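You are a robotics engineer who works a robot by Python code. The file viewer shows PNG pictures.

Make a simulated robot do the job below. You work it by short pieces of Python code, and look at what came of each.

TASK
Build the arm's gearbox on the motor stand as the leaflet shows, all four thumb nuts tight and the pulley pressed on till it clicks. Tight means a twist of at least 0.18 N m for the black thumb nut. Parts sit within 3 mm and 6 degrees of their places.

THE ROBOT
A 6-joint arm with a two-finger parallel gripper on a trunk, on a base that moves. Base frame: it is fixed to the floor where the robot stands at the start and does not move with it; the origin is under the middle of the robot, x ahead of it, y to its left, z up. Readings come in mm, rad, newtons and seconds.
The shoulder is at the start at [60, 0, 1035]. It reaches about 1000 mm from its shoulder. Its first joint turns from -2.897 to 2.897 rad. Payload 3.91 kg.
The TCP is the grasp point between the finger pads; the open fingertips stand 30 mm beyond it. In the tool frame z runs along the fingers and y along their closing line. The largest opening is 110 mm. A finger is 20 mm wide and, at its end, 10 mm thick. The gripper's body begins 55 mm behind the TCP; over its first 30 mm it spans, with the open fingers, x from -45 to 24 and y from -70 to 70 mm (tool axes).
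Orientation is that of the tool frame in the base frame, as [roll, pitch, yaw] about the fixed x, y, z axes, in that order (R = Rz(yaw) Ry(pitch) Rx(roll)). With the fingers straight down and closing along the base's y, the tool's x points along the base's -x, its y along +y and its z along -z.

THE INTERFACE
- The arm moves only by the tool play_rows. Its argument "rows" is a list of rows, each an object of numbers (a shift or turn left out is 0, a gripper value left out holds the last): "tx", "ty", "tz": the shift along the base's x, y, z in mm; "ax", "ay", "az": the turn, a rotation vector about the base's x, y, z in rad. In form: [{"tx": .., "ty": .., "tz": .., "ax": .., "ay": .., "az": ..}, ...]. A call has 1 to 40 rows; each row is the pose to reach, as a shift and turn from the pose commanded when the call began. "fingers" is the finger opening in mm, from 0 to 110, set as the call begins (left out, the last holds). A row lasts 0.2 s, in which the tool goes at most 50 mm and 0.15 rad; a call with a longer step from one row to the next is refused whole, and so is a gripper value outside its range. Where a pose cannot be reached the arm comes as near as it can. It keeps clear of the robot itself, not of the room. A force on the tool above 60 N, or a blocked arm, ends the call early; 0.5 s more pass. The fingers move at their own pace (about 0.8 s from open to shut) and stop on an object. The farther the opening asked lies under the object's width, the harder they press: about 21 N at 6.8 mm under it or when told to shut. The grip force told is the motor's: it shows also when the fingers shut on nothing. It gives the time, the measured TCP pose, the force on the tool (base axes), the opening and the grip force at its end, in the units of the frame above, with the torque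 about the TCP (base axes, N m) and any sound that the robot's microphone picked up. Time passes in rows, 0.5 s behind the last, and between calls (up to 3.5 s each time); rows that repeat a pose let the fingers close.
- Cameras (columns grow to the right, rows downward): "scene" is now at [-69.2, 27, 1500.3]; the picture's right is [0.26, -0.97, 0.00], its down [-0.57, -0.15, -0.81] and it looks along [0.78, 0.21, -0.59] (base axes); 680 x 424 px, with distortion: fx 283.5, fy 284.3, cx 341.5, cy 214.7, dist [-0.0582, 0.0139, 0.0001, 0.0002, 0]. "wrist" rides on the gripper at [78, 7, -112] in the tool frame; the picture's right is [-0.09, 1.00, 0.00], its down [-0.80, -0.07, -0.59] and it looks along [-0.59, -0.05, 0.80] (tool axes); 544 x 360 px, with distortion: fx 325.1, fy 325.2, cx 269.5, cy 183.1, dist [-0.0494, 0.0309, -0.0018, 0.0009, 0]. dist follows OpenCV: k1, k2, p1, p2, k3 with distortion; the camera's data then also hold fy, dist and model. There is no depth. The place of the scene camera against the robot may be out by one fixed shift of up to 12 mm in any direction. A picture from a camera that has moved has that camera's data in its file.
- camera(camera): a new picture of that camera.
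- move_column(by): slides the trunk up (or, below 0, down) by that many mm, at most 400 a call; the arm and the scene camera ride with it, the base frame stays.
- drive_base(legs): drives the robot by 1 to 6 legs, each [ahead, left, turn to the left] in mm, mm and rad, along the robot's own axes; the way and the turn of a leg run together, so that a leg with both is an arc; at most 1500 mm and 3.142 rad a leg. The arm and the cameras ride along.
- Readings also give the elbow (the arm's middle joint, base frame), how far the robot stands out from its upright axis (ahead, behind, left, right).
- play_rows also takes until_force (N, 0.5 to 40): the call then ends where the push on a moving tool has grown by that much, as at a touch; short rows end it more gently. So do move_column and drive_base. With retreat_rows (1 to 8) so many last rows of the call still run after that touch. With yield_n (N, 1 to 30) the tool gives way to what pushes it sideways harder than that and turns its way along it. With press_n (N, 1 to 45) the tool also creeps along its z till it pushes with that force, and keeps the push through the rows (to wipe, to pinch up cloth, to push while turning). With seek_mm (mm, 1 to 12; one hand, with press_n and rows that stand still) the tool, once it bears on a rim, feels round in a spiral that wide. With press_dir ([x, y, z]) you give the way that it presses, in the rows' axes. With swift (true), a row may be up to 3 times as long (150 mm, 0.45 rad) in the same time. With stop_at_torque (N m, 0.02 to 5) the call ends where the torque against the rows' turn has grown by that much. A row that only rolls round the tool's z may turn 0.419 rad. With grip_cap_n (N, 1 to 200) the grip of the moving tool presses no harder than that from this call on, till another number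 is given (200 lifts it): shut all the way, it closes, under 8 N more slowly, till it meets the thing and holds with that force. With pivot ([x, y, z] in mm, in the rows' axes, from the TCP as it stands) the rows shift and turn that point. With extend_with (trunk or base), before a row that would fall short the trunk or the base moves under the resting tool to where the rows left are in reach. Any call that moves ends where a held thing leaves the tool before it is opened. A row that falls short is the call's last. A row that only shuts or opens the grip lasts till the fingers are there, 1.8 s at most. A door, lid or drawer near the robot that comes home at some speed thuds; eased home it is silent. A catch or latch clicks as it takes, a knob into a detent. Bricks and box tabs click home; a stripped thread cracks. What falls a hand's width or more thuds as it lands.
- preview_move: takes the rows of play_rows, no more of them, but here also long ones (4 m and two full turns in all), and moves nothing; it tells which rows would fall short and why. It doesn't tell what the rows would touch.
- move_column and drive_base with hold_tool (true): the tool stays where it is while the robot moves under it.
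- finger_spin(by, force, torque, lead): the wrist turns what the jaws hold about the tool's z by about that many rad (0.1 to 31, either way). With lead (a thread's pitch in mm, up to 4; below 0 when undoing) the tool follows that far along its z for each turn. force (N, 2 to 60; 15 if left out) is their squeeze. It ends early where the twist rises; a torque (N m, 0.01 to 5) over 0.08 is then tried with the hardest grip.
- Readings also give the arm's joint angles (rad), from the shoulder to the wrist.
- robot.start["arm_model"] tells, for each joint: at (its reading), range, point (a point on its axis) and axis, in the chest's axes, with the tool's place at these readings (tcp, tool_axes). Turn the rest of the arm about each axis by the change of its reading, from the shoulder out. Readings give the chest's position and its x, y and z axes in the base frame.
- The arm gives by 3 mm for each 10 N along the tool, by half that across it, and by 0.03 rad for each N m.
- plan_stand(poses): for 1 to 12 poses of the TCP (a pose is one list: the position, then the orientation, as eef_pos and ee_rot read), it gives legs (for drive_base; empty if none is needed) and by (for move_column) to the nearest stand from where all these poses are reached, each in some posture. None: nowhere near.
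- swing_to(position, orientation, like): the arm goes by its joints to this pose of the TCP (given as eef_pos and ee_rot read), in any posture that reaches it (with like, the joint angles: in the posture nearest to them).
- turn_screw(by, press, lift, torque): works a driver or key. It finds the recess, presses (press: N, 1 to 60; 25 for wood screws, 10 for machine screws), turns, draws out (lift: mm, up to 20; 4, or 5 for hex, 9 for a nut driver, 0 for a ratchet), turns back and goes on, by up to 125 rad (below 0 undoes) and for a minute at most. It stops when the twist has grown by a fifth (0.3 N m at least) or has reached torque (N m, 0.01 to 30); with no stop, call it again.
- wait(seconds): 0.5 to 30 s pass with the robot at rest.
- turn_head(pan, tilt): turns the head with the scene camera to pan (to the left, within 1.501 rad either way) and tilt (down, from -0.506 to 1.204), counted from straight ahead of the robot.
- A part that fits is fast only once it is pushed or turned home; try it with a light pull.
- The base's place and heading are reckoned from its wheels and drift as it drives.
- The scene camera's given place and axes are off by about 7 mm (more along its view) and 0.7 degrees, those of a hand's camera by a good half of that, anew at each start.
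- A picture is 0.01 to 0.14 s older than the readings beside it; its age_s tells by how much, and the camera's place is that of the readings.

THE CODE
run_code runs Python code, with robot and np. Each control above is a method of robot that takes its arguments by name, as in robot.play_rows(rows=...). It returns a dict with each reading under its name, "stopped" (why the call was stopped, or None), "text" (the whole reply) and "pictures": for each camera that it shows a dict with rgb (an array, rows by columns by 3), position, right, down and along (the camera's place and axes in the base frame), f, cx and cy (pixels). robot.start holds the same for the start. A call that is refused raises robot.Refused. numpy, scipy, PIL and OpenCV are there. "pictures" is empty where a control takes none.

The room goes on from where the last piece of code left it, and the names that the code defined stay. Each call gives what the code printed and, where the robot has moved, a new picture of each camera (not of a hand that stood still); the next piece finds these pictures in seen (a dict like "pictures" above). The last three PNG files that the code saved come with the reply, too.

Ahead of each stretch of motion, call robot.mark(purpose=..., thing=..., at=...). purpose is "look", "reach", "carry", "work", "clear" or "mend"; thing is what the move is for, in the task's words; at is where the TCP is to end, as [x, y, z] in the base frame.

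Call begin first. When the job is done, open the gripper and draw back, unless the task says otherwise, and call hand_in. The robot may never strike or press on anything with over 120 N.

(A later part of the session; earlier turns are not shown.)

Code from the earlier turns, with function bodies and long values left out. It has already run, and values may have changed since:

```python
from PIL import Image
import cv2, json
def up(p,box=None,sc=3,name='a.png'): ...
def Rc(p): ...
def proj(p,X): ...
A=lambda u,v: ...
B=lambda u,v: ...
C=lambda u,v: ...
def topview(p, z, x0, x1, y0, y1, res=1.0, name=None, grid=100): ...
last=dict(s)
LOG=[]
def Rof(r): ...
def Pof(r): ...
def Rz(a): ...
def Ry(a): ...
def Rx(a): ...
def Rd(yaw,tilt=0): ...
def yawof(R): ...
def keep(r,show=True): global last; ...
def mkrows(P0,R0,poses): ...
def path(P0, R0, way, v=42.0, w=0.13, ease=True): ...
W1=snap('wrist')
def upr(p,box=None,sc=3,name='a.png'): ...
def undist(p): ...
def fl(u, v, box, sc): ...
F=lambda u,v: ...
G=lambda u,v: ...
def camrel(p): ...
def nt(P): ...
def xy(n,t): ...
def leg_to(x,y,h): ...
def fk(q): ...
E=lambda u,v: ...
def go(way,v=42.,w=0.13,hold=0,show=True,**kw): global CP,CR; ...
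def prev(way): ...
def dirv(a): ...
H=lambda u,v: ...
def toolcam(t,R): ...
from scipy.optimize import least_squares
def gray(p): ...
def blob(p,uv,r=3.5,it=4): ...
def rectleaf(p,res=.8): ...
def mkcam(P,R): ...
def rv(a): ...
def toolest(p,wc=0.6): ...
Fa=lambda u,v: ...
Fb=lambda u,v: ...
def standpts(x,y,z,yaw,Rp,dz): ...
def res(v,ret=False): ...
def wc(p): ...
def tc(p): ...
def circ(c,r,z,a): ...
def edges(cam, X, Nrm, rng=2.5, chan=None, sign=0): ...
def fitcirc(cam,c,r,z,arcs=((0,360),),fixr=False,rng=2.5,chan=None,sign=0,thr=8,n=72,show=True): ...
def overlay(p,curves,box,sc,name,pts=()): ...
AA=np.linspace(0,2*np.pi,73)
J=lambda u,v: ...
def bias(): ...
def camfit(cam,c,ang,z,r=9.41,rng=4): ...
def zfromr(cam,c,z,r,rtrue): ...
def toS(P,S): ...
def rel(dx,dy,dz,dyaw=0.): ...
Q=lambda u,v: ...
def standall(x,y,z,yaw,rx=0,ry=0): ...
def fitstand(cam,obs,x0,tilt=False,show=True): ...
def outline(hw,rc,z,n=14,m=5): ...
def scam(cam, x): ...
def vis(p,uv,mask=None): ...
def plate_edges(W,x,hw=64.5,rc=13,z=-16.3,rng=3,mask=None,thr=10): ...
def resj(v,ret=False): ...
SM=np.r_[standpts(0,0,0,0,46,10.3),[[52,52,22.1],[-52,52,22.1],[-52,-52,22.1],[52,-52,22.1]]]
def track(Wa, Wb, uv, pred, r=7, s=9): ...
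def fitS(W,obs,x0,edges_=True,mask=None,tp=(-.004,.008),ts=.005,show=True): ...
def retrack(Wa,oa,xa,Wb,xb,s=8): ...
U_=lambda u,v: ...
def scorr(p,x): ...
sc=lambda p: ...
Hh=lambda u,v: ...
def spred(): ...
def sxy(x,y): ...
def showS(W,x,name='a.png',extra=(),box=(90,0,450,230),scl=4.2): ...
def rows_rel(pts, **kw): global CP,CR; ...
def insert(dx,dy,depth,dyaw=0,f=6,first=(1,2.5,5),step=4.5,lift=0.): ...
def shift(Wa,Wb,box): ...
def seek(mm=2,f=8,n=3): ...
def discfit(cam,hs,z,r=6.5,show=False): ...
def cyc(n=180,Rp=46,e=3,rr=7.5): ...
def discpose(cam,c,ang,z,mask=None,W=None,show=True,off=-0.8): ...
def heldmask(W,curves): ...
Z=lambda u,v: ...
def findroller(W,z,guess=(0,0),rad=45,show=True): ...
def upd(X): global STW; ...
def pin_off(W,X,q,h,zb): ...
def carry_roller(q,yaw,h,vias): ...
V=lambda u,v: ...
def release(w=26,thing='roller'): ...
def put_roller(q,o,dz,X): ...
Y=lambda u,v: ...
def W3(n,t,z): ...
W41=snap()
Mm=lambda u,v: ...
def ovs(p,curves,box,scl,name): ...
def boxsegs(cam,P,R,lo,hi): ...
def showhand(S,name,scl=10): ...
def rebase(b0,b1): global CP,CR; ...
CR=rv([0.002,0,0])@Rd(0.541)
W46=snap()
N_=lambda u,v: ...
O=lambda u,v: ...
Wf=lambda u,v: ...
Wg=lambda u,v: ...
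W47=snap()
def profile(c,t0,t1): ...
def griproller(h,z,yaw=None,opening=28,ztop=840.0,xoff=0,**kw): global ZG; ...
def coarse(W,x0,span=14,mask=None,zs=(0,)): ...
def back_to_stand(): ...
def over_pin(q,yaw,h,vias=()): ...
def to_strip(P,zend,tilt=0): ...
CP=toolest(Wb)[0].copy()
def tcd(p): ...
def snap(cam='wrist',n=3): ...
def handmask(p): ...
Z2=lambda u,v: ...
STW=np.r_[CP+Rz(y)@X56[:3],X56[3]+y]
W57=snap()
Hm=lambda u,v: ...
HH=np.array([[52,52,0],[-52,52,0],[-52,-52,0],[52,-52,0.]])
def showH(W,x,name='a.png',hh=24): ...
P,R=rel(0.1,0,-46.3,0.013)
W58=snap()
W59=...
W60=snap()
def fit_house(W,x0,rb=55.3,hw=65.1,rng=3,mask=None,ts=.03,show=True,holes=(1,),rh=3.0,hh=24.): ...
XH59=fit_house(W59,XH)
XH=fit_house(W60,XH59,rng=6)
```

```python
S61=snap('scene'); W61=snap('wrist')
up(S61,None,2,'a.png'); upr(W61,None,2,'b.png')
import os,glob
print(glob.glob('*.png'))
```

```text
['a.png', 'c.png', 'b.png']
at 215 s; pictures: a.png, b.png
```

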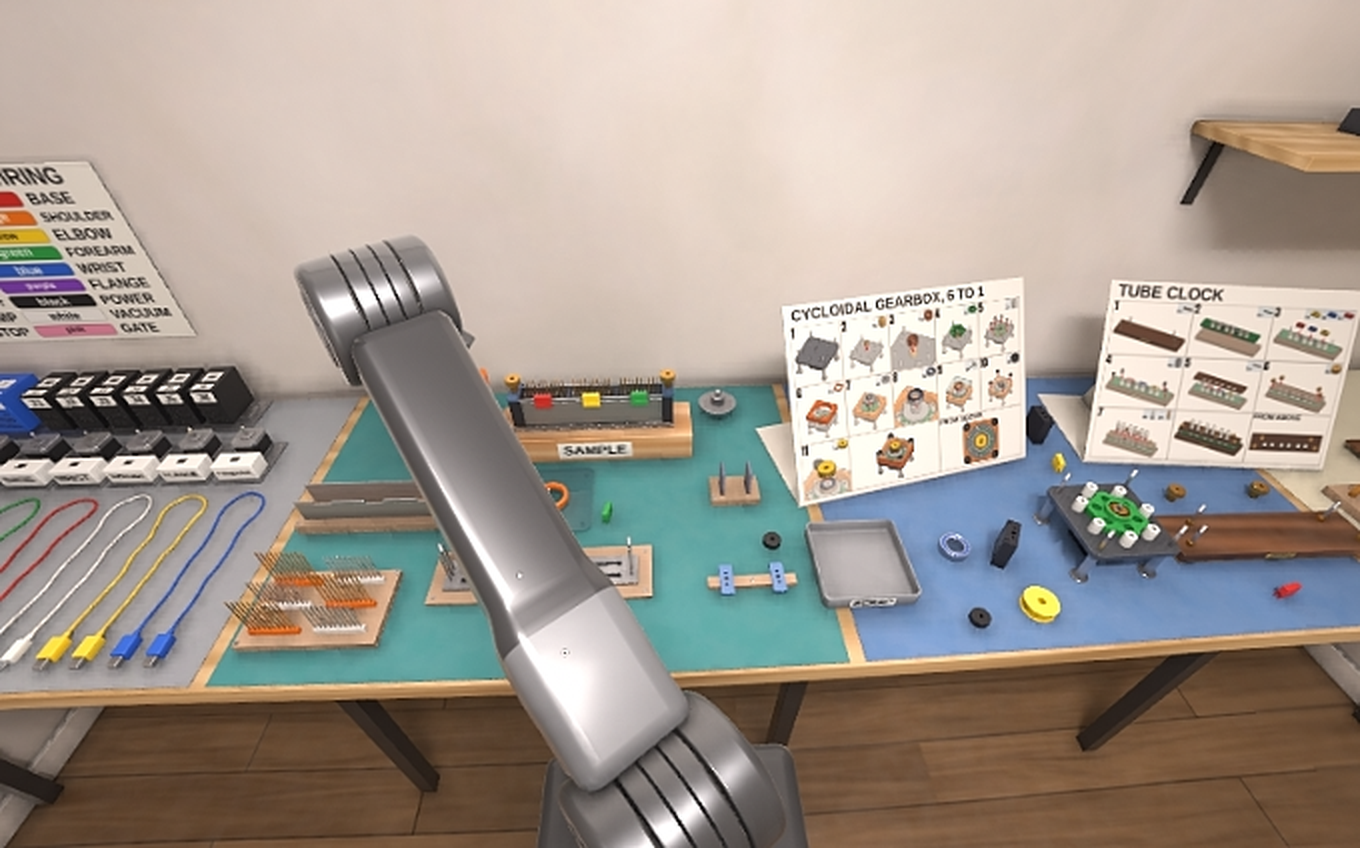

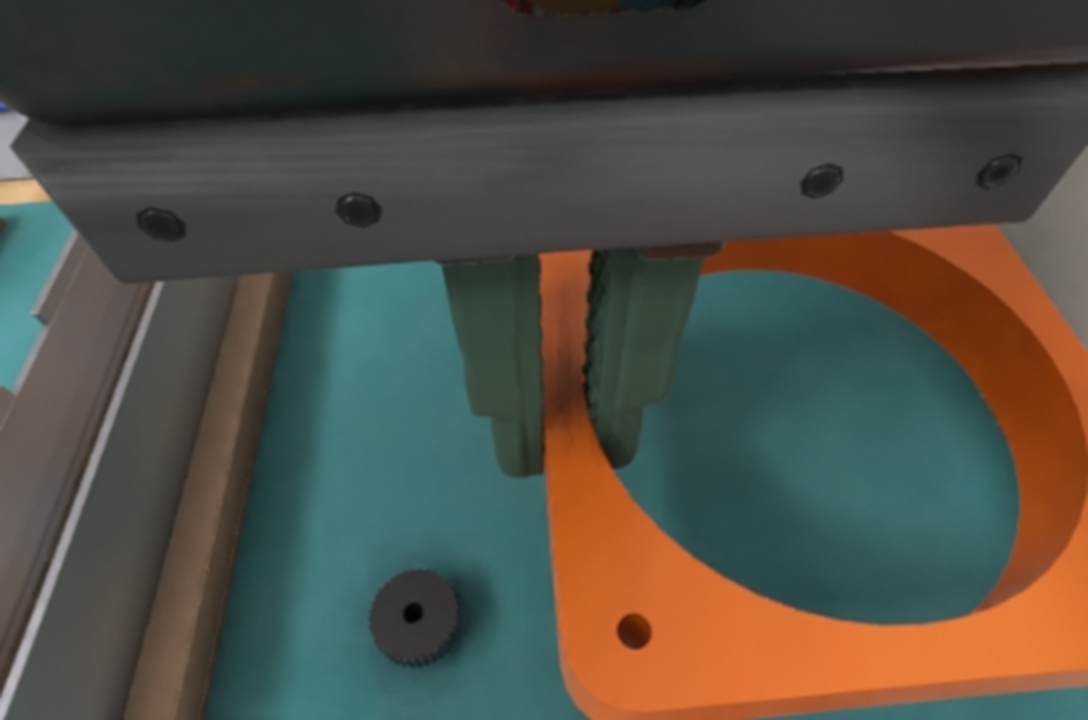

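```python
yw=STW[3]+np.pi/2-XH[3]
Pt=np.r_[STW[:2]-(Rz(yw)@[XH[0],XH[1],0])[:2],962.]
print(Pt,nt(Pt),yw)
way=[(W3(945,745,990),Rd(2.1)),(W3(820,610,1020),Rd(1.8)),(W3(735,300,1020),Rd(1.25)),(W3(718,-60,1005),Rd(.72)),(Pt+[0,0,20],Rd(yw)),(Pt,Rd(yw))]
prev(way)
print(len(path(CP,CR,way)))
```

```text
[714.11 218.29 962.  ] [ 723.27 -185.71] 0.5707669567401678
every row is in reach
30
at 215 s; pictures: scene, wrist
```

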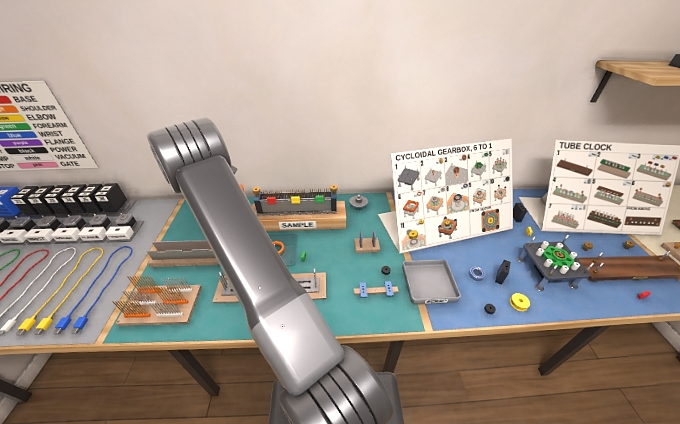

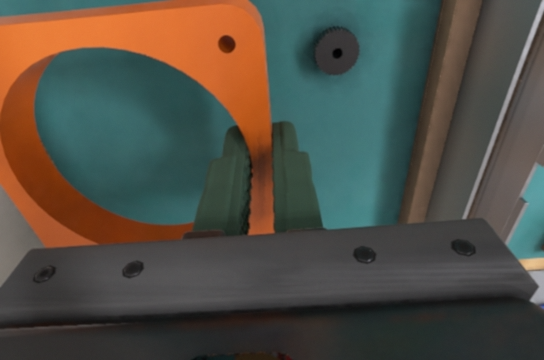

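```python
way=[(W3(940,755,1005),Rd(2.12)),(W3(815,630,1028),Rd(1.85)),(W3(735,300,1022),Rd(1.25)),(W3(718,-60,1005),Rd(.72)),(Pt+[0,0,20],Rd(yw)),(Pt,Rd(yw))]
ps=path(CP,CR,way)
P_,_=outline(65,14,-36.4)
for p,R in ps[:10]:
    Q_=p+(P_+[XH[0],XH[1],0])@Rz(yawof(R)).T
    q=nt(Q_);print(np.round(nt(p)),round(p[2]-36.4),np.round(np.hypot(*(q-[978,622]).T).min()))
robot.mark(purpose='carry',thing='housing',at=(Pt-[0,0,43]).tolist())
go(way)
W62=snap();upr(W62,None,2.4,'a.png')
```

```text
[961. 758.] 906 73.0
[951. 758.] 947 72.0
[939. 755.] 969 69.0
[919. 742.] 978 53.0
[891. 718.] 984 22.0
[860. 686.] 989 3.0
[831. 653.] 991 26.0
[810. 621.] 992 37.0
[794. 589.] 991 52.0
[781. 554.] 991 85.0
pos [714.3 217.3 963.1] yaw 0.567 z [   -3.     1. -1000.] F [-0.4, 0.3, -1.0] T [0.07, 0.03, 0.02] w 9.7 g 20.8 stop None
   > joints allow a turn about the tool's z of: [3.84, -2.094]
   meas-cmd [ 0.19 -0.99  1.1 ] [ 1.  3. -4.]
at 222 s; pictures: scene, wrist, a.png
```

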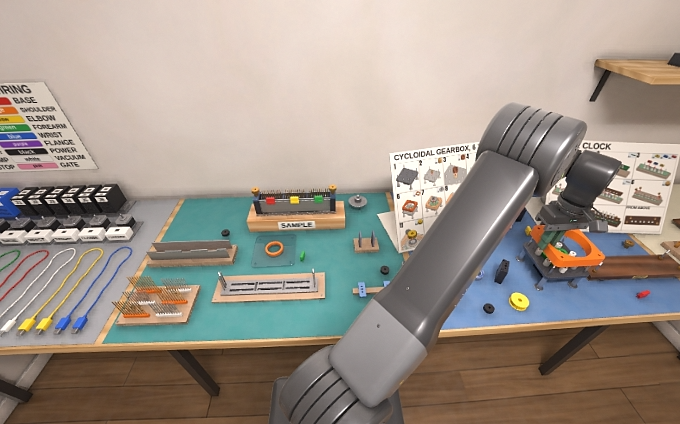

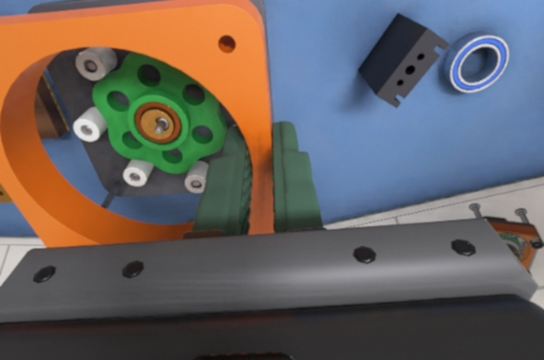

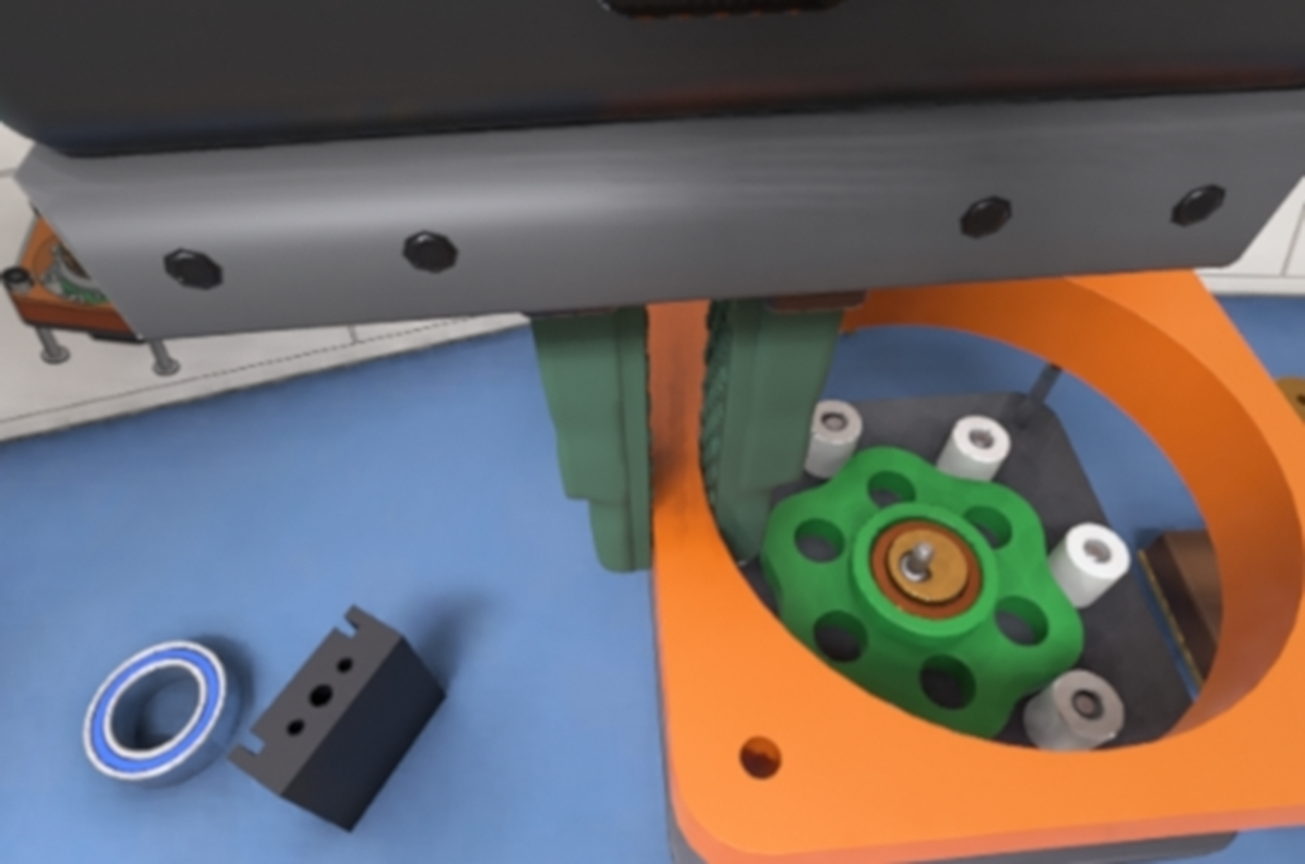

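```python
XH2=fit_house(W62,XH)
x0=spred();print(x0)
showS(W62,x0,'a.png',box=(50,20,230,230),scl=6)
upr(W62,(50,20,230,230),6,'b.png')
```

```text
housing [  1.14 -59.67 -12.35] mrad [-11.7  -0.6  -1. ] [(0, 22, 0.05, 0.14), (1, 8, -0.35, 0.35), (2, 16, 0.05, 0.07), (3, 35, -0.09, 0.1), (4, 24, -0.02, 0.09)] sd [0.03 0.06 0.1  0.84 1.07 1.06]
[  1.27 -59.72 -62.89  -1.58]
at 222 s; pictures: a.png, b.png
```

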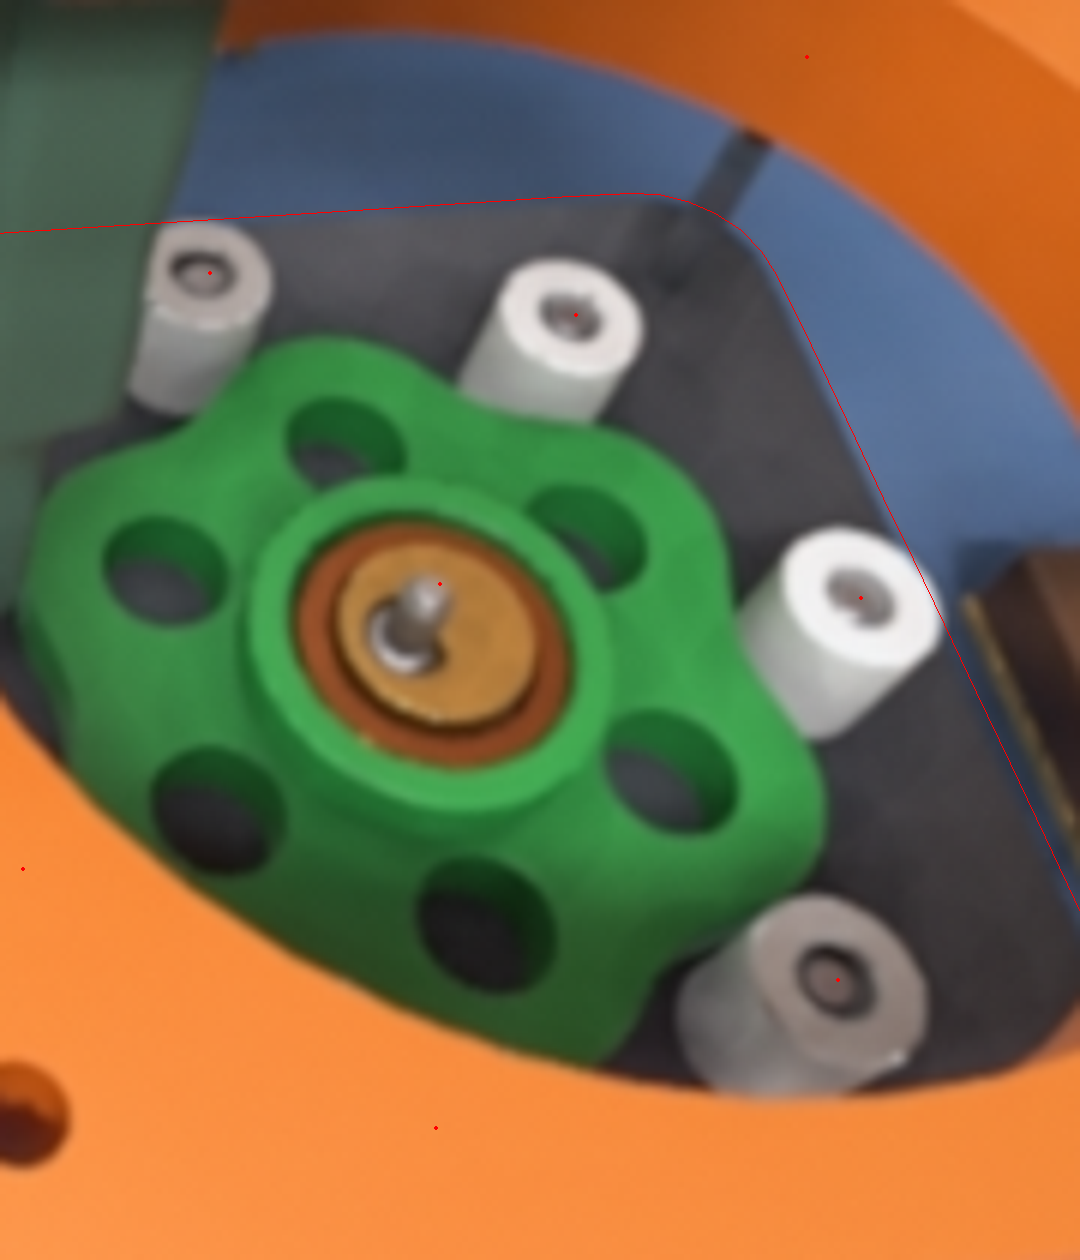

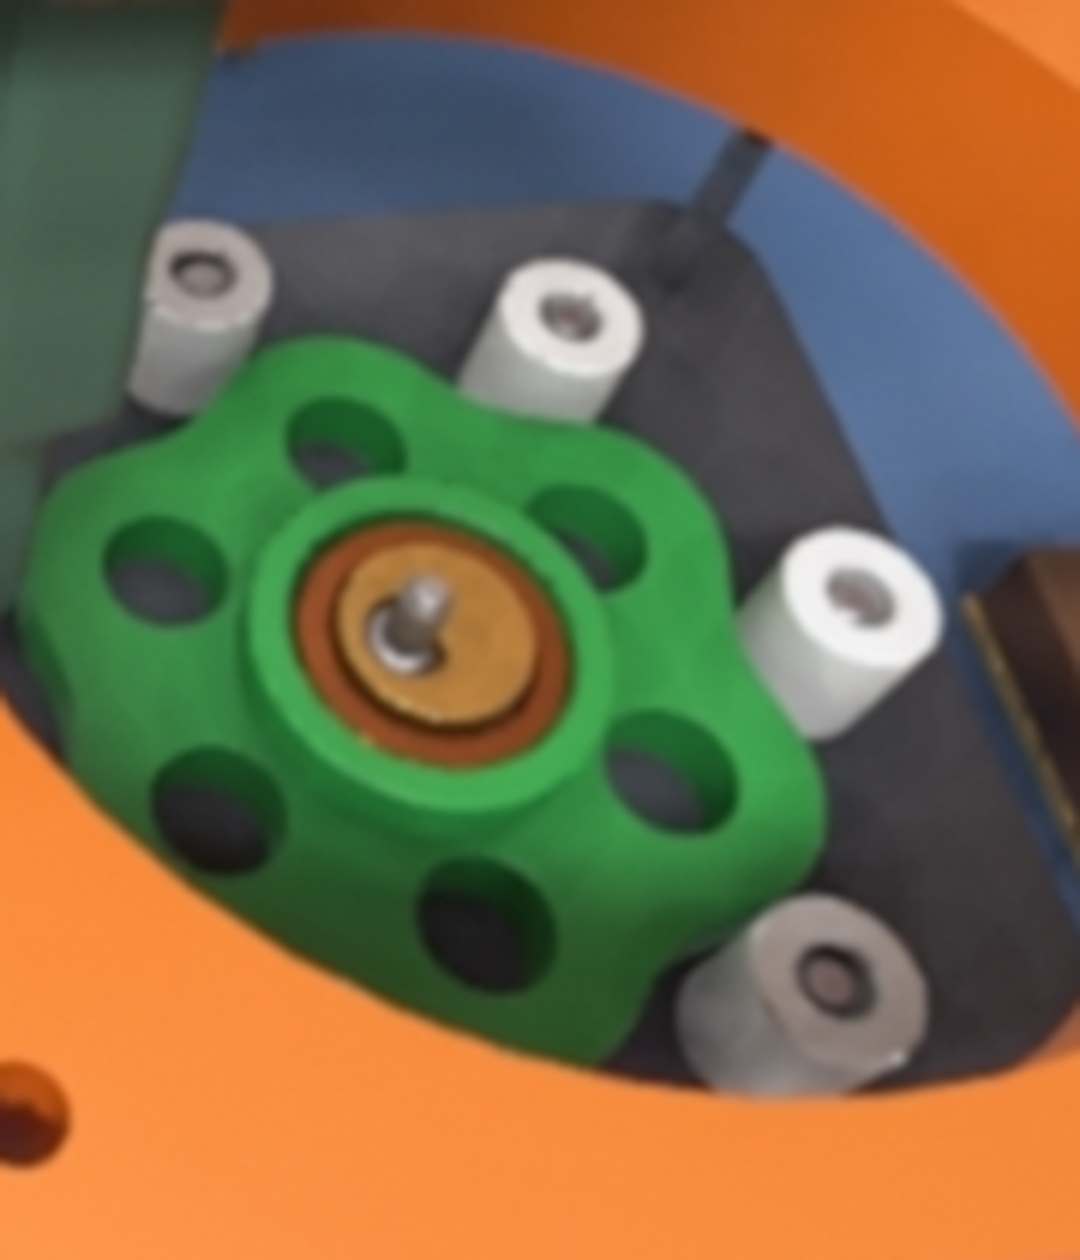

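```python
bx=(50,20,230,230)
obs={2:fl(202,277,bx,6),1:fl(568,320,bx,6),0:fl(856,600,bx,6),6:fl(829,982,bx,6),7:fl(428,591,bx,6)}
im=W62['rgb'].astype(float)
mo=((im[...,0]>1.5*im[...,2])&(im[...,0]>90))|((im[...,1]>1.3*im[...,2])&(im[...,1]>im[...,0]*1.3))|(im.min(2)>150)
m=cv2.dilate(mo.astype(np.uint8),np.ones((7,7)))>0
m|=handmask(W62); m[:14]=True; m[:,230:]=True
for kw in [dict(edges_=False),dict(edges_=True,mask=m)]:
    X=fitS(W62,obs,x0,**kw)
    RH=rv([XH2[4],XH2[5],0])@Rz(XH2[3]);RS=rv([X[4],X[5],0])@Rz(X[3])
    hs=XH2[:3]+(HH+[0,0,-24])@RH.T; ss=X[:3]+SM[8:]@RS.T
    for h_ in hs:
        j=np.linalg.norm(ss-h_,axis=1).argmin();print(np.round(h_),8+j,ss[j]-h_)
    print('dyaw',X[3]+np.pi/2-XH2[3])
showS(W62,X,'a.png',box=(40,0,300,230),scl=5)
```

```text
stand [  1.08 -58.84 -63.24] mrad [-1582.9    -8.2     7.3] pts [ 0.  -0.2 -0.   0.2  0.5 -0.1 -0.1 -0.2 -0.2  0.6] edges 0
[ 54.  -8. -36.] 9 [ 0.1   0.99 -5.63]
[-50.  -7. -36.] 10 [ 0.1   1.04 -4.78]
[ -51. -111.  -36.] 11 [ 0.06  1.04 -3.97]
[  53. -112.  -36.] 8 [ 0.06  1.   -4.82]
dyaw -0.00039707818629031513
stand [  1.19 -58.94 -63.49] mrad [-1582.6    -3.6     5. ] pts [-0.  -0.1  0.1  0.1  0.7 -0.3  0.2 -0.2 -0.3  0.5] edges (14, np.float64(0.07))
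[ 54.  -8. -36.] 9 [ 0.14  0.81 -5.51]
[-50.  -7. -36.] 10 [ 0.14  0.83 -4.89]
[ -51. -111.  -36.] 11 [ 0.13  0.83 -4.57]
[  53. -112.  -36.] 8 [ 0.13  0.81 -5.2 ]
dyaw -0.00010395322988521541
at 222 s; pictures: a.png
```

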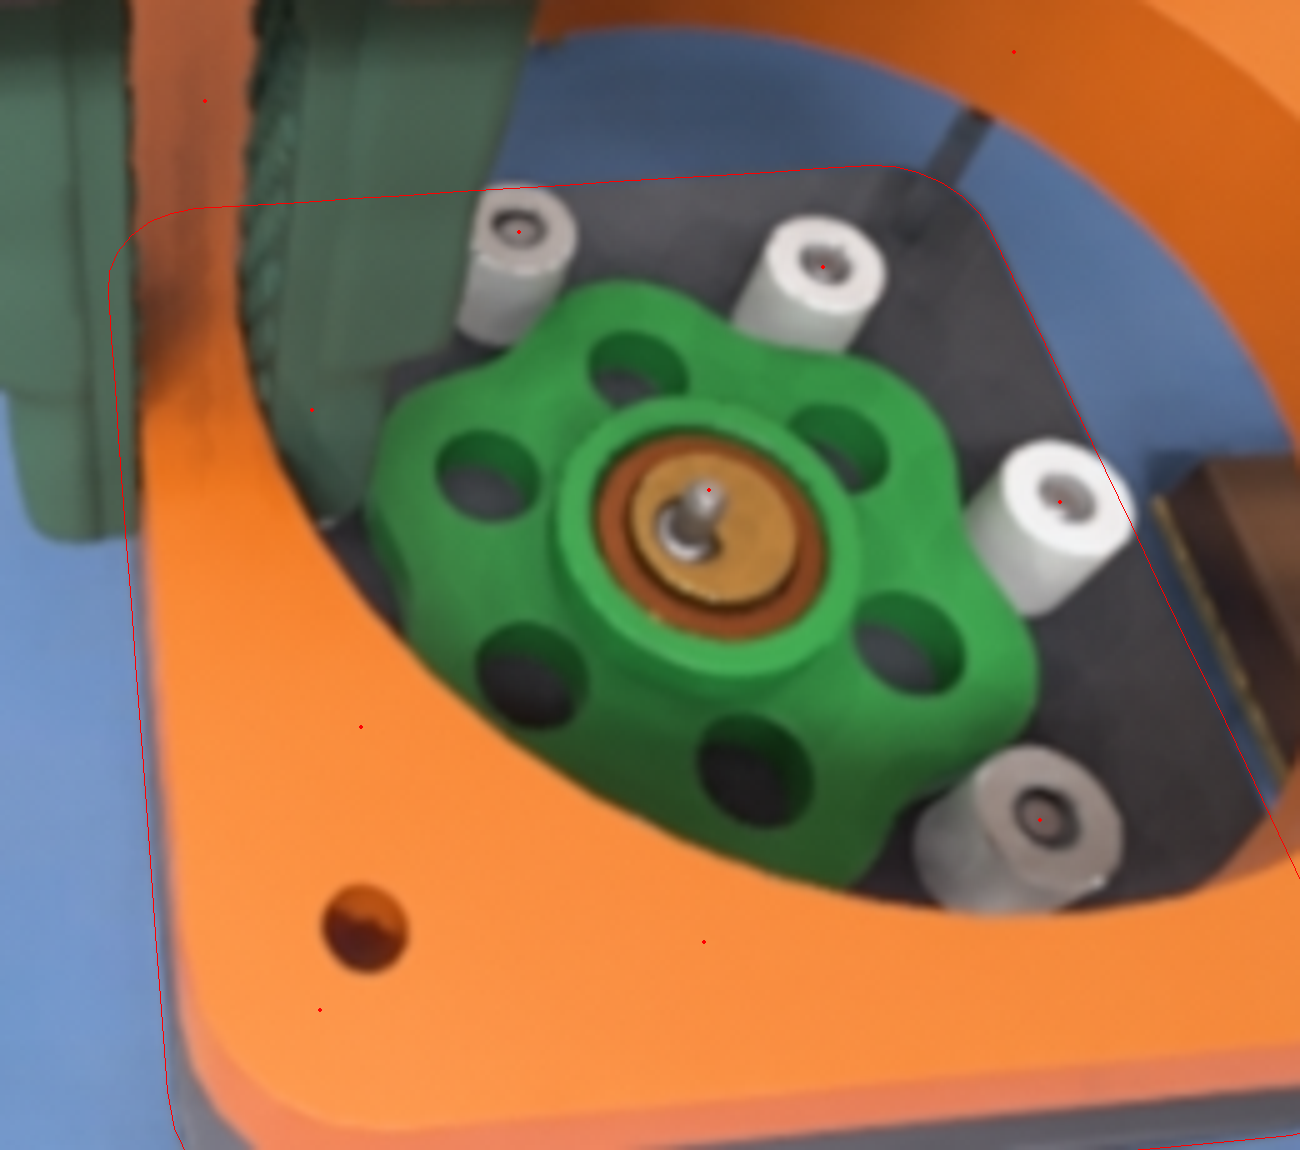

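```python
robot.mark(purpose='carry',thing='housing',at=(CP-[0,0,43]).tolist())
r=insert(0.05,0.5,44.5,f=6,first=(2,4,6,9),step=5)
W63=snap();upr(W63,None,2.4,'a.png')
```

```text
pos [713.9 218.8 918.3] yaw 0.569 z [    0.    -0. -1000.] F [-0.9, 0.0, 0.1] T [0.02, -0.07, 0.06] w 9.6 g 20.8 stop None
   > joints allow a turn about the tool's z of: [3.84, -2.094]
down 44.5 of 44.5
at 226 s; pictures: scene, wrist, a.png
```

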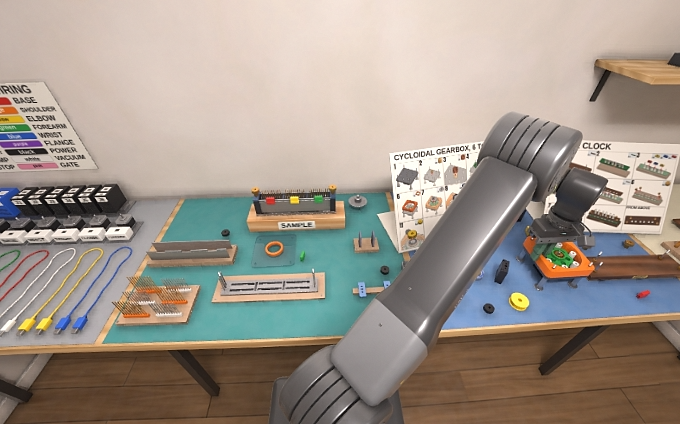

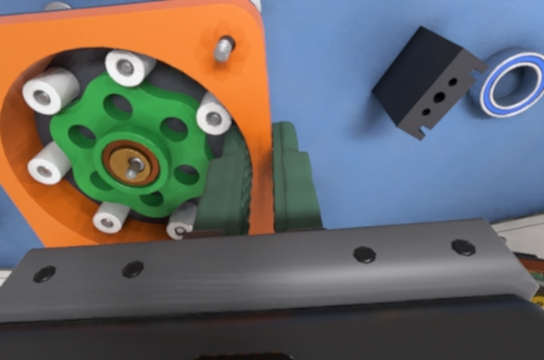

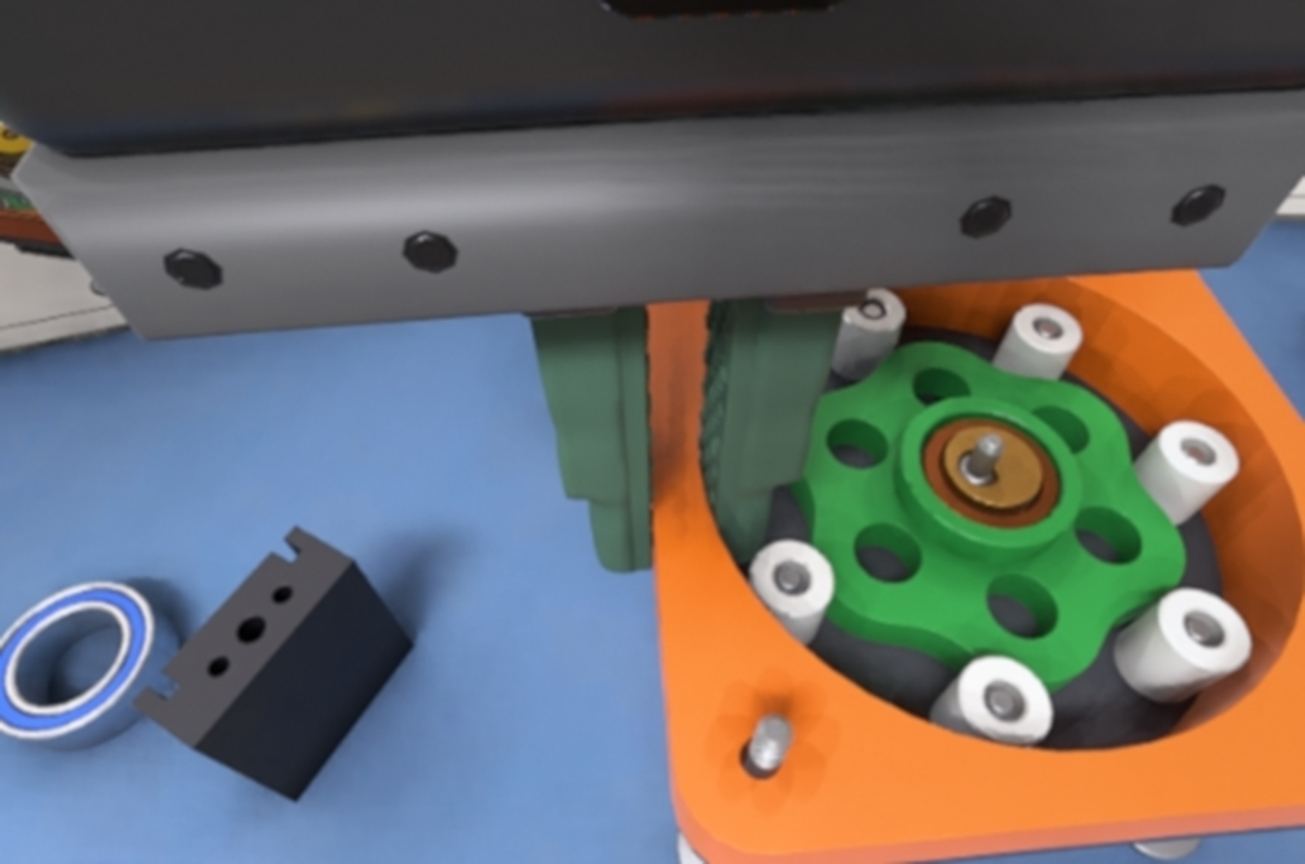

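```python
bx=(0,0,544,360)
obs={2:fl(872,311,bx,2.4),1:fl(1048,328,bx,2.4),0:fl(1197,453,bx,2.4),6:fl(1205,628,bx,2.4),5:fl(1003,700,bx,2.4),4:fl(792,577,bx,2.4),7:fl(991,440,bx,2.4),10:fl(775,727,bx,2.4)}
X=fitS(W63,obs,spred(),edges_=False)
XH3=fit_house(W63,XH2,holes=(1,))
print('housing top over pin tips',XH3[2]-X[2], XH3[:2]-X[:2])
upd(X)
# leaflet pictures that I have
print([ (i,type(p)) for i,p in enumerate(LOG)][:3] if isinstance(LOG,list) else list(LOG)[:10], len(LOG))
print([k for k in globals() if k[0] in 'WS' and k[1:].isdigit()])
```

```text
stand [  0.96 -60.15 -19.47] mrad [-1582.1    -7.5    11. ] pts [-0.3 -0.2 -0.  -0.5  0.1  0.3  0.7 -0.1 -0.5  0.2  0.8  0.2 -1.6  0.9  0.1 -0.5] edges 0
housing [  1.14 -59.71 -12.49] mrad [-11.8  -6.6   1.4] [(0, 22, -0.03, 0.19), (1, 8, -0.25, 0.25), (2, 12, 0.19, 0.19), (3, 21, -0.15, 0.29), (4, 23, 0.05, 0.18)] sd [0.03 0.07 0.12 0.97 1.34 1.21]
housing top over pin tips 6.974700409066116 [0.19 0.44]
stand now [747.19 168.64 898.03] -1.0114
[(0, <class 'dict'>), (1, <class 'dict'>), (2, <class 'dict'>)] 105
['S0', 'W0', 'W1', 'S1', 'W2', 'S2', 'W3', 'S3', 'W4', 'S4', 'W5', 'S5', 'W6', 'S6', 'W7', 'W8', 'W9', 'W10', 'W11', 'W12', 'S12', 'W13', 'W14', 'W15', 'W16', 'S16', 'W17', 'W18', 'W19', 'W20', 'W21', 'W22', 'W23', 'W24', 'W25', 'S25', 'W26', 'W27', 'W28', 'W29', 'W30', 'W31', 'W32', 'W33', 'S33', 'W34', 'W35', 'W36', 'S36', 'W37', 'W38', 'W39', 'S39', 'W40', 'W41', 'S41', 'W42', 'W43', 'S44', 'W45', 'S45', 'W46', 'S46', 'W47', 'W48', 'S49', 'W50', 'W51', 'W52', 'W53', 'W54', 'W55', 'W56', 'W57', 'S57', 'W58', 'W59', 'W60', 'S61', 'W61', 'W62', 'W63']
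at 226 s; pictures: none, as the robot has not moved
```

```python
def views(Pw,maxd=450):
    out=[]
    for k in [k for k in globals() if k[0]=='W' and k[1:].isdigit() and isinstance(globals()[k],dict)]:
        p=globals()[k]
        try: c=wc(p)
        except Exception as ex: continue
        d=(Pw-c['position'])@Rc(c)
        if d[2]<30 or np.linalg.norm(d)>maxd or abs(d[0]/d[2])>.9 or abs(d[1]/d[2])>.6: continue
        uv=proj(c,Pw)
        if 10<uv[0]<534 and 10<uv[1]<225: out.append((k,np.round(uv),round(np.linalg.norm(d))))
    return out
print('hub',views(W3(1055,287,845),600))
print('leaf',views(W3(900,0,930),600))
print('nut4',views(W3(1091,375,835),600))
```

```text
hub [('W41', array([224., 218.]), 315), ('W46', array([126.,  76.]), 394), ('W47', array([17., 92.]), 281)]
leaf [('W1', array([316.,  49.]), 340), ('W2', array([467.,  28.]), 327)]
nut4 [('W46', array([214.,  97.]), 387), ('W47', array([163., 123.]), 257), ('W48', array([132., 166.]), 210), ('W52', array([ 44., 180.]), 247)]
at 226 s; pictures: none, as the robot has not moved
```

```python
def tile(items,name,sz=500):
    ims=[]
    for p,uv,h in items:
        im=Image.fromarray(p['rgb']).crop((int(uv[0]-h),int(uv[1]-h),int(uv[0]+h),int(uv[1]+h))).resize((sz,sz),Image.LANCZOS)
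        ims.append(im.rotate(180) if p['rgb'].shape[1]==544 else im)
    o=Image.new('RGB',(sz*len(ims),sz))
    for i,im in enumerate(ims): o.paste(im,(i*sz,0))
    o.save(name)
tile([(W41,(224,218),55),(W46,(126,76),50),(W47,(40,92),60)],'a.png')
upr(W1,None,2.6,'b.png')
up(S61,(385,135,520,255),9,'c.png')
```

```text
at 226 s; pictures: a.png, b.png, c.png
```

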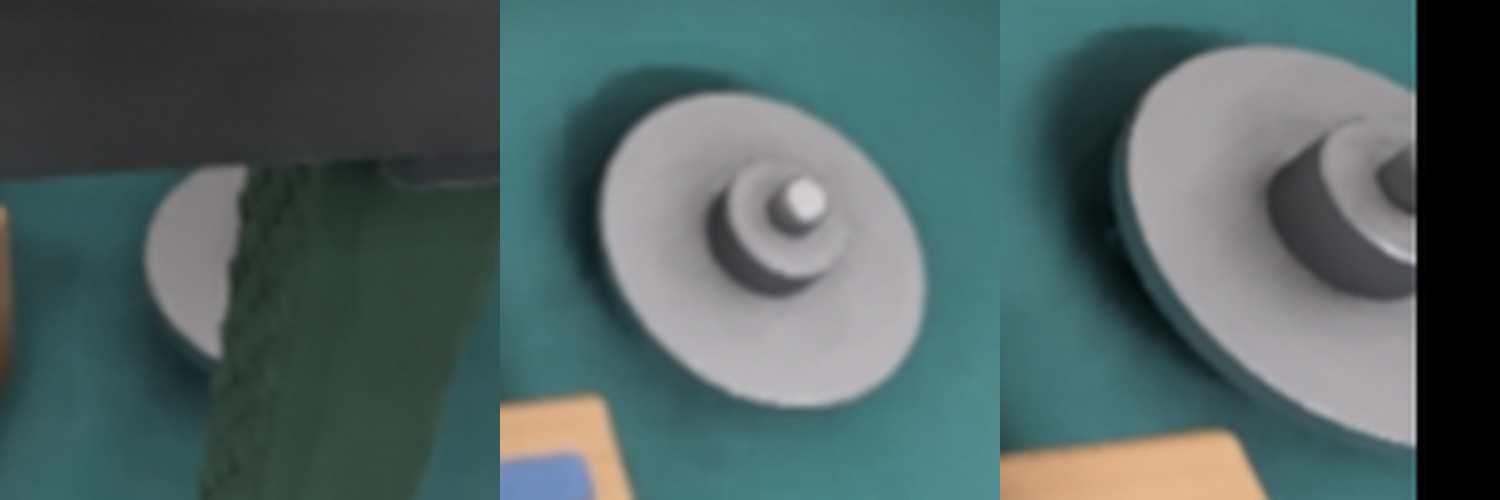

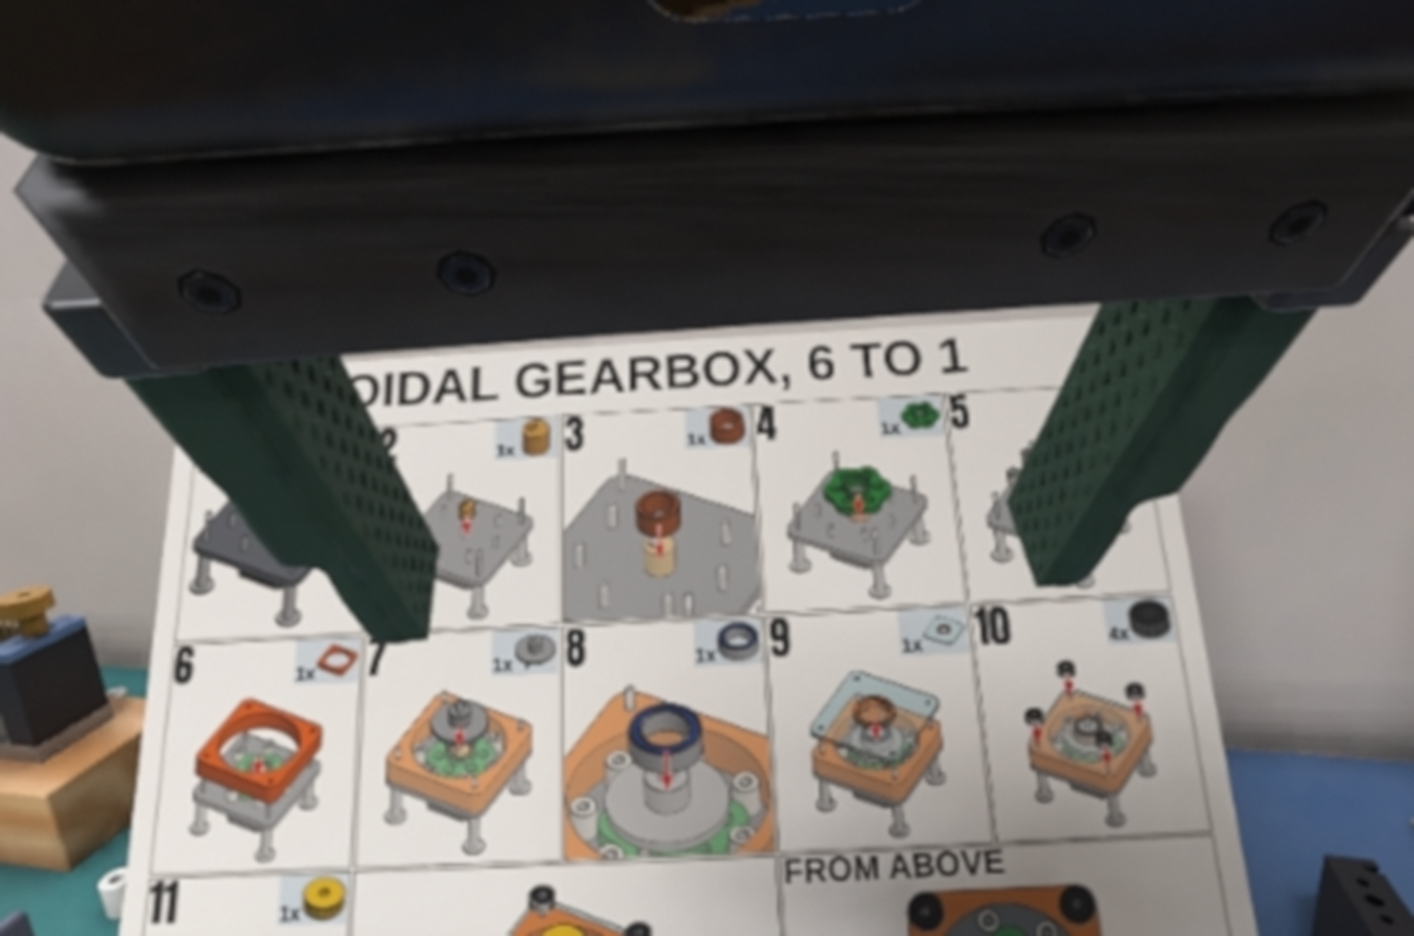

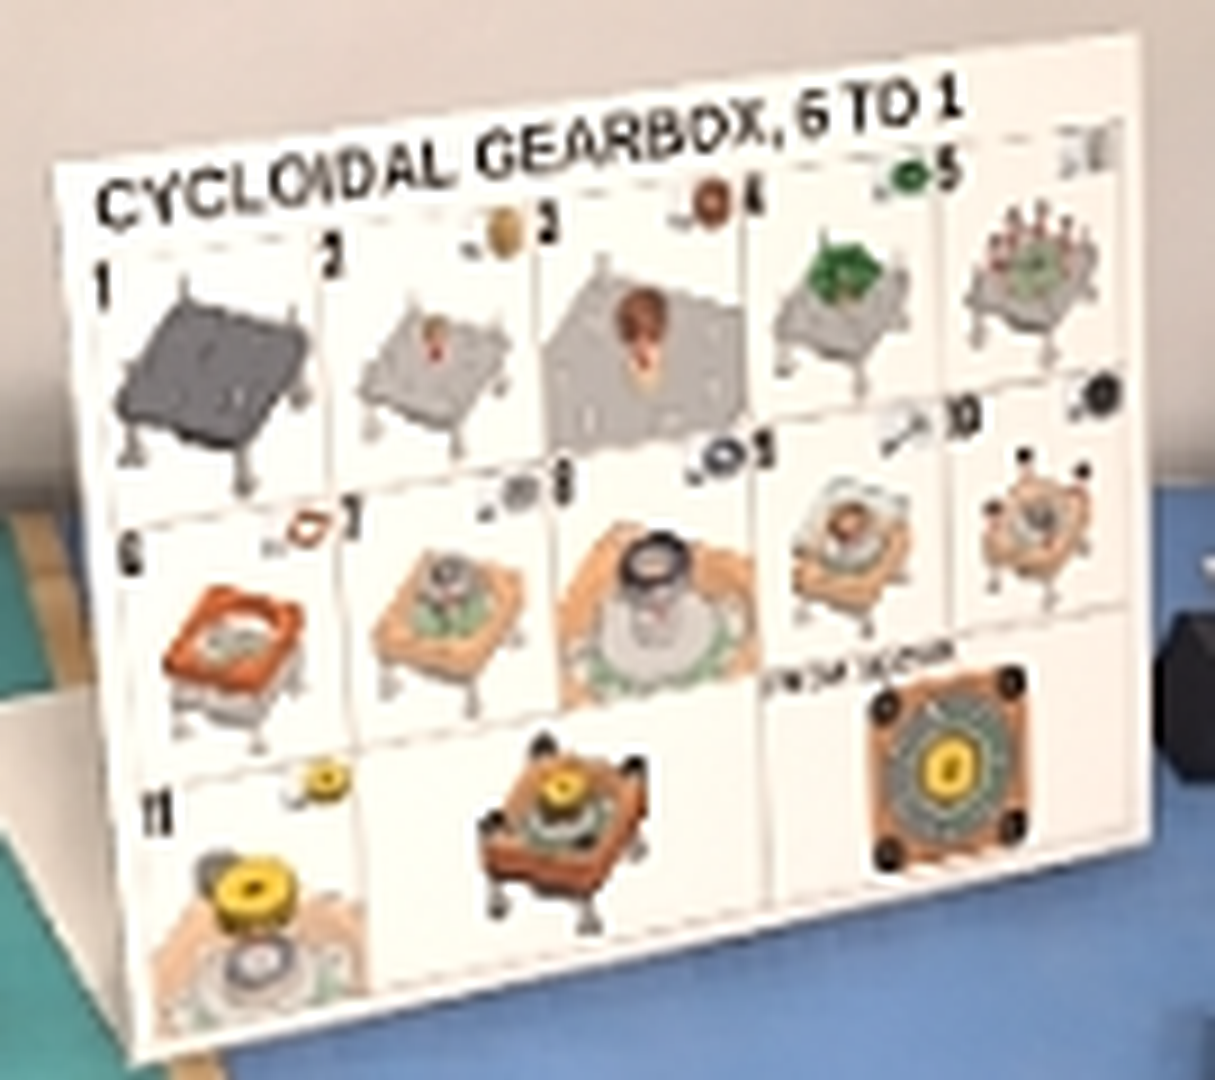

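```python
release(16,'housing')
print(last['width'],last['wrist_force'])
way=[(CP+[0,0,45],CR)]
go(way,v=30)
W64=snap();upr(W64,None,2.4,'a.png')
```

```text
15.9 [0.6, -0.5, 0.0]
pos [712.9 219.4 962.9] yaw 0.569 z [    0.    -0. -1000.] F [-1.9, -0.2, -0.1] T [-0.03, 0.02, 0.04] w 15.9 g 0.1 stop None
   > joints allow a turn about the tool's z of: [3.84, -2.094]
   meas-cmd [-0.99  0.66  0.4 ] [-0. -0. -2.]
at 228 s; pictures: scene, wrist, a.png
```

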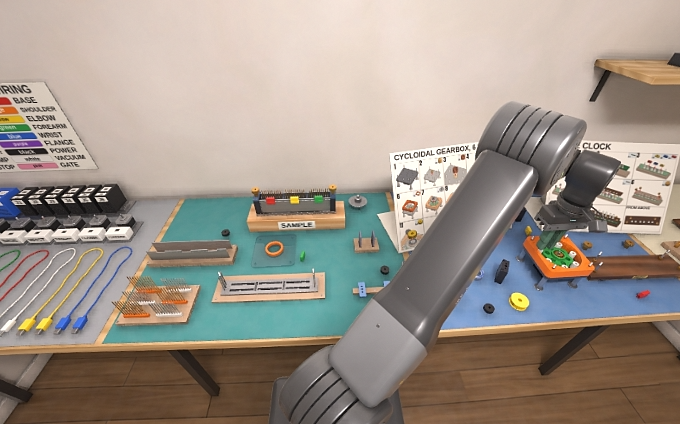

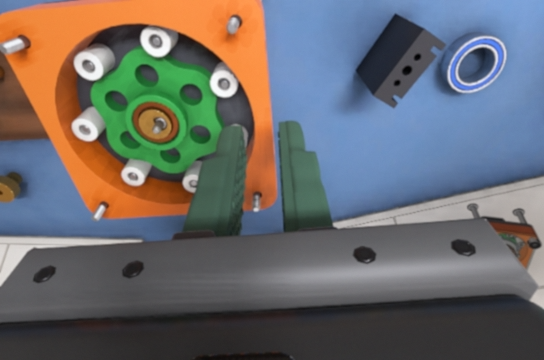

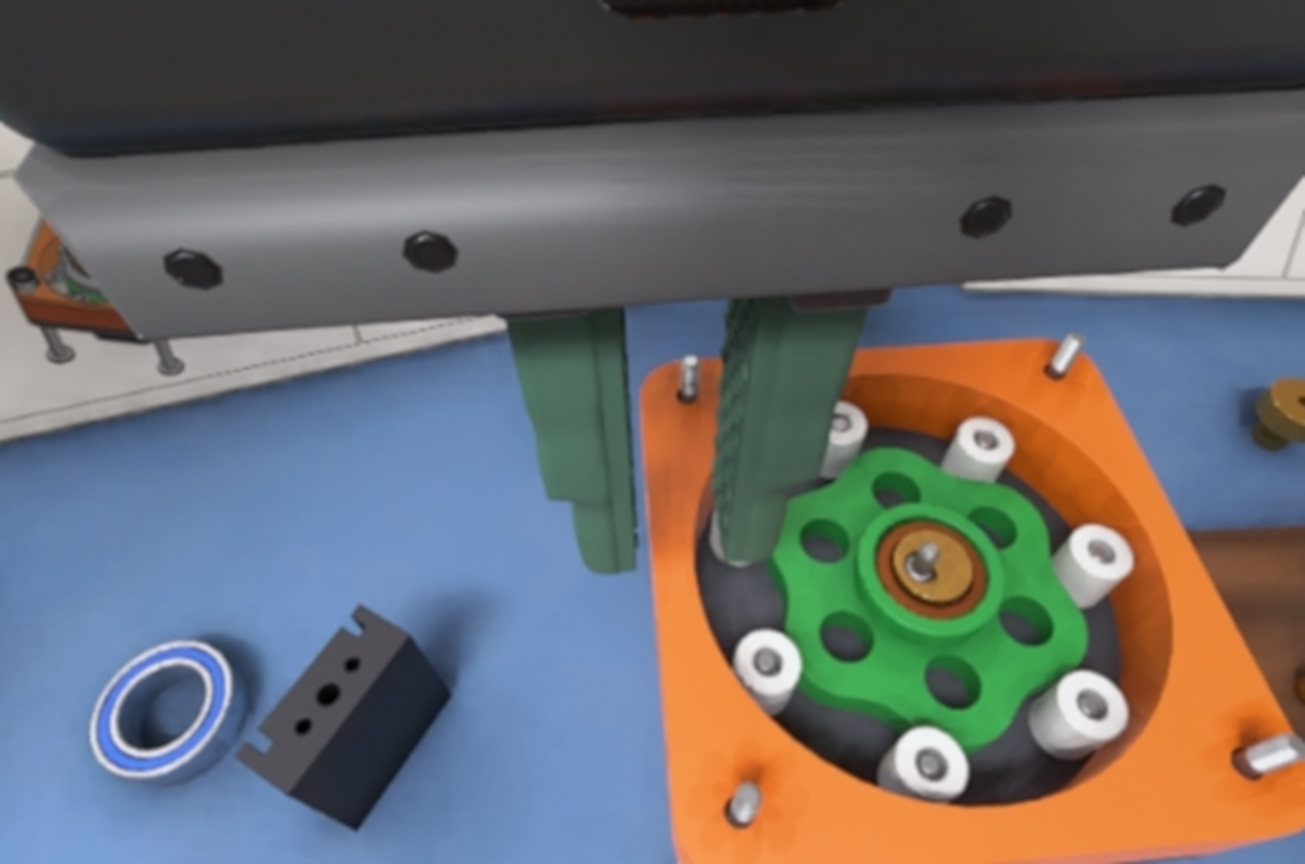

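```python
bx=(0,0,544,360)
obs={2:fl(840,423,bx,2.4),1:fl(986,441,bx,2.4),0:fl(1101,553,bx,2.4),6:fl(1092,704,bx,2.4),5:fl(931,765,bx,2.4),4:fl(767,660,bx,2.4),7:fl(931,550,bx,2.4),10:fl(747,795,bx,2.4),9:fl(690,360,bx,2.4),8:fl(1074,340,bx,2.4),11:fl(1294,746,bx,2.4)}
X=fitS(W64,obs,spred(),edges_=False);X64=X
c=scam(tcd(W64),X)
hs=[]
for k_ in range(6):
    a_=np.radians(30+60*k_);c0=np.array([2.5,0])+26.5*np.array([np.cos(a_),np.sin(a_)])
    cc,rr,_=fitcirc(c,c0,6.3,-7,chan=(0,1,0),sign=1,thr=10,n=48)
    hs.append(cc)
hs=np.array(hs);print(hs)
def fitring(hs,a0=30,ks=range(6)):
    f=lambda y:(np.c_[y[0]+y[2]*np.cos(y[3]+np.radians(a0+60*np.array(list(ks)))),y[1]+y[2]*np.sin(y[3]+np.radians(a0+60*np.array(list(ks))))]-hs).ravel()
    so=least_squares(f,[2.5,0,26.5,0],loss='soft_l1',f_scale=.15);print(so.x[:3],'mrad',so.x[3]*1000,np.round(so.fun,2));return so.x
DH=fitring(hs)
overlay(W64,[proj(c,circ(h_,6.3,-7,AA)) for h_ in hs],(70,20,240,190),6,'a.png',pts=proj(c,SM))
```

```text
stand [  1.26 -60.72 -64.32] mrad [-1584.2    -3.5     6.8] pts [-0.  -0.4  0.1  0.1  0.7 -0.2  0.7 -0.5  0.5  0.7  0.6 -0.2 -0.2  1.  -0.3  0.  -0.2 -0.4 -1.3  0.7 -1.4  0.1] edges 0
circ c [25.04 13.15] r 6.49 z -7.0 n 36/48 rms 0.23
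circ c [ 2.54 26.1 ] r 6.49 z -7.0 n 39/48 rms 0.17
circ c [-19.96  12.98] r 6.50 z -7.0 n 48/48 rms 0.06
circ c [-19.92 -13.08] r 6.48 z -7.0 n 48/48 rms 0.08
circ c [  2.54 -26.01] r 6.48 z -7.0 n 48/48 rms 0.08
circ c [ 24.98 -12.86] r 6.50 z -7.0 n 48/48 rms 0.11
[[ 25.04  13.15]
 [  2.54  26.1 ]
 [-19.96  12.98]
 [-19.92 -13.08]
 [  2.54 -26.01]
 [ 24.98 -12.86]]
[ 2.54  0.05 26.  ] mrad 2.058350303522713 [-0.01 -0.05 -0.06 -0.05 -0.05  0.02 -0.03  0.08  0.05  0.06  0.1  -0.04]
at 228 s; pictures: a.png
```

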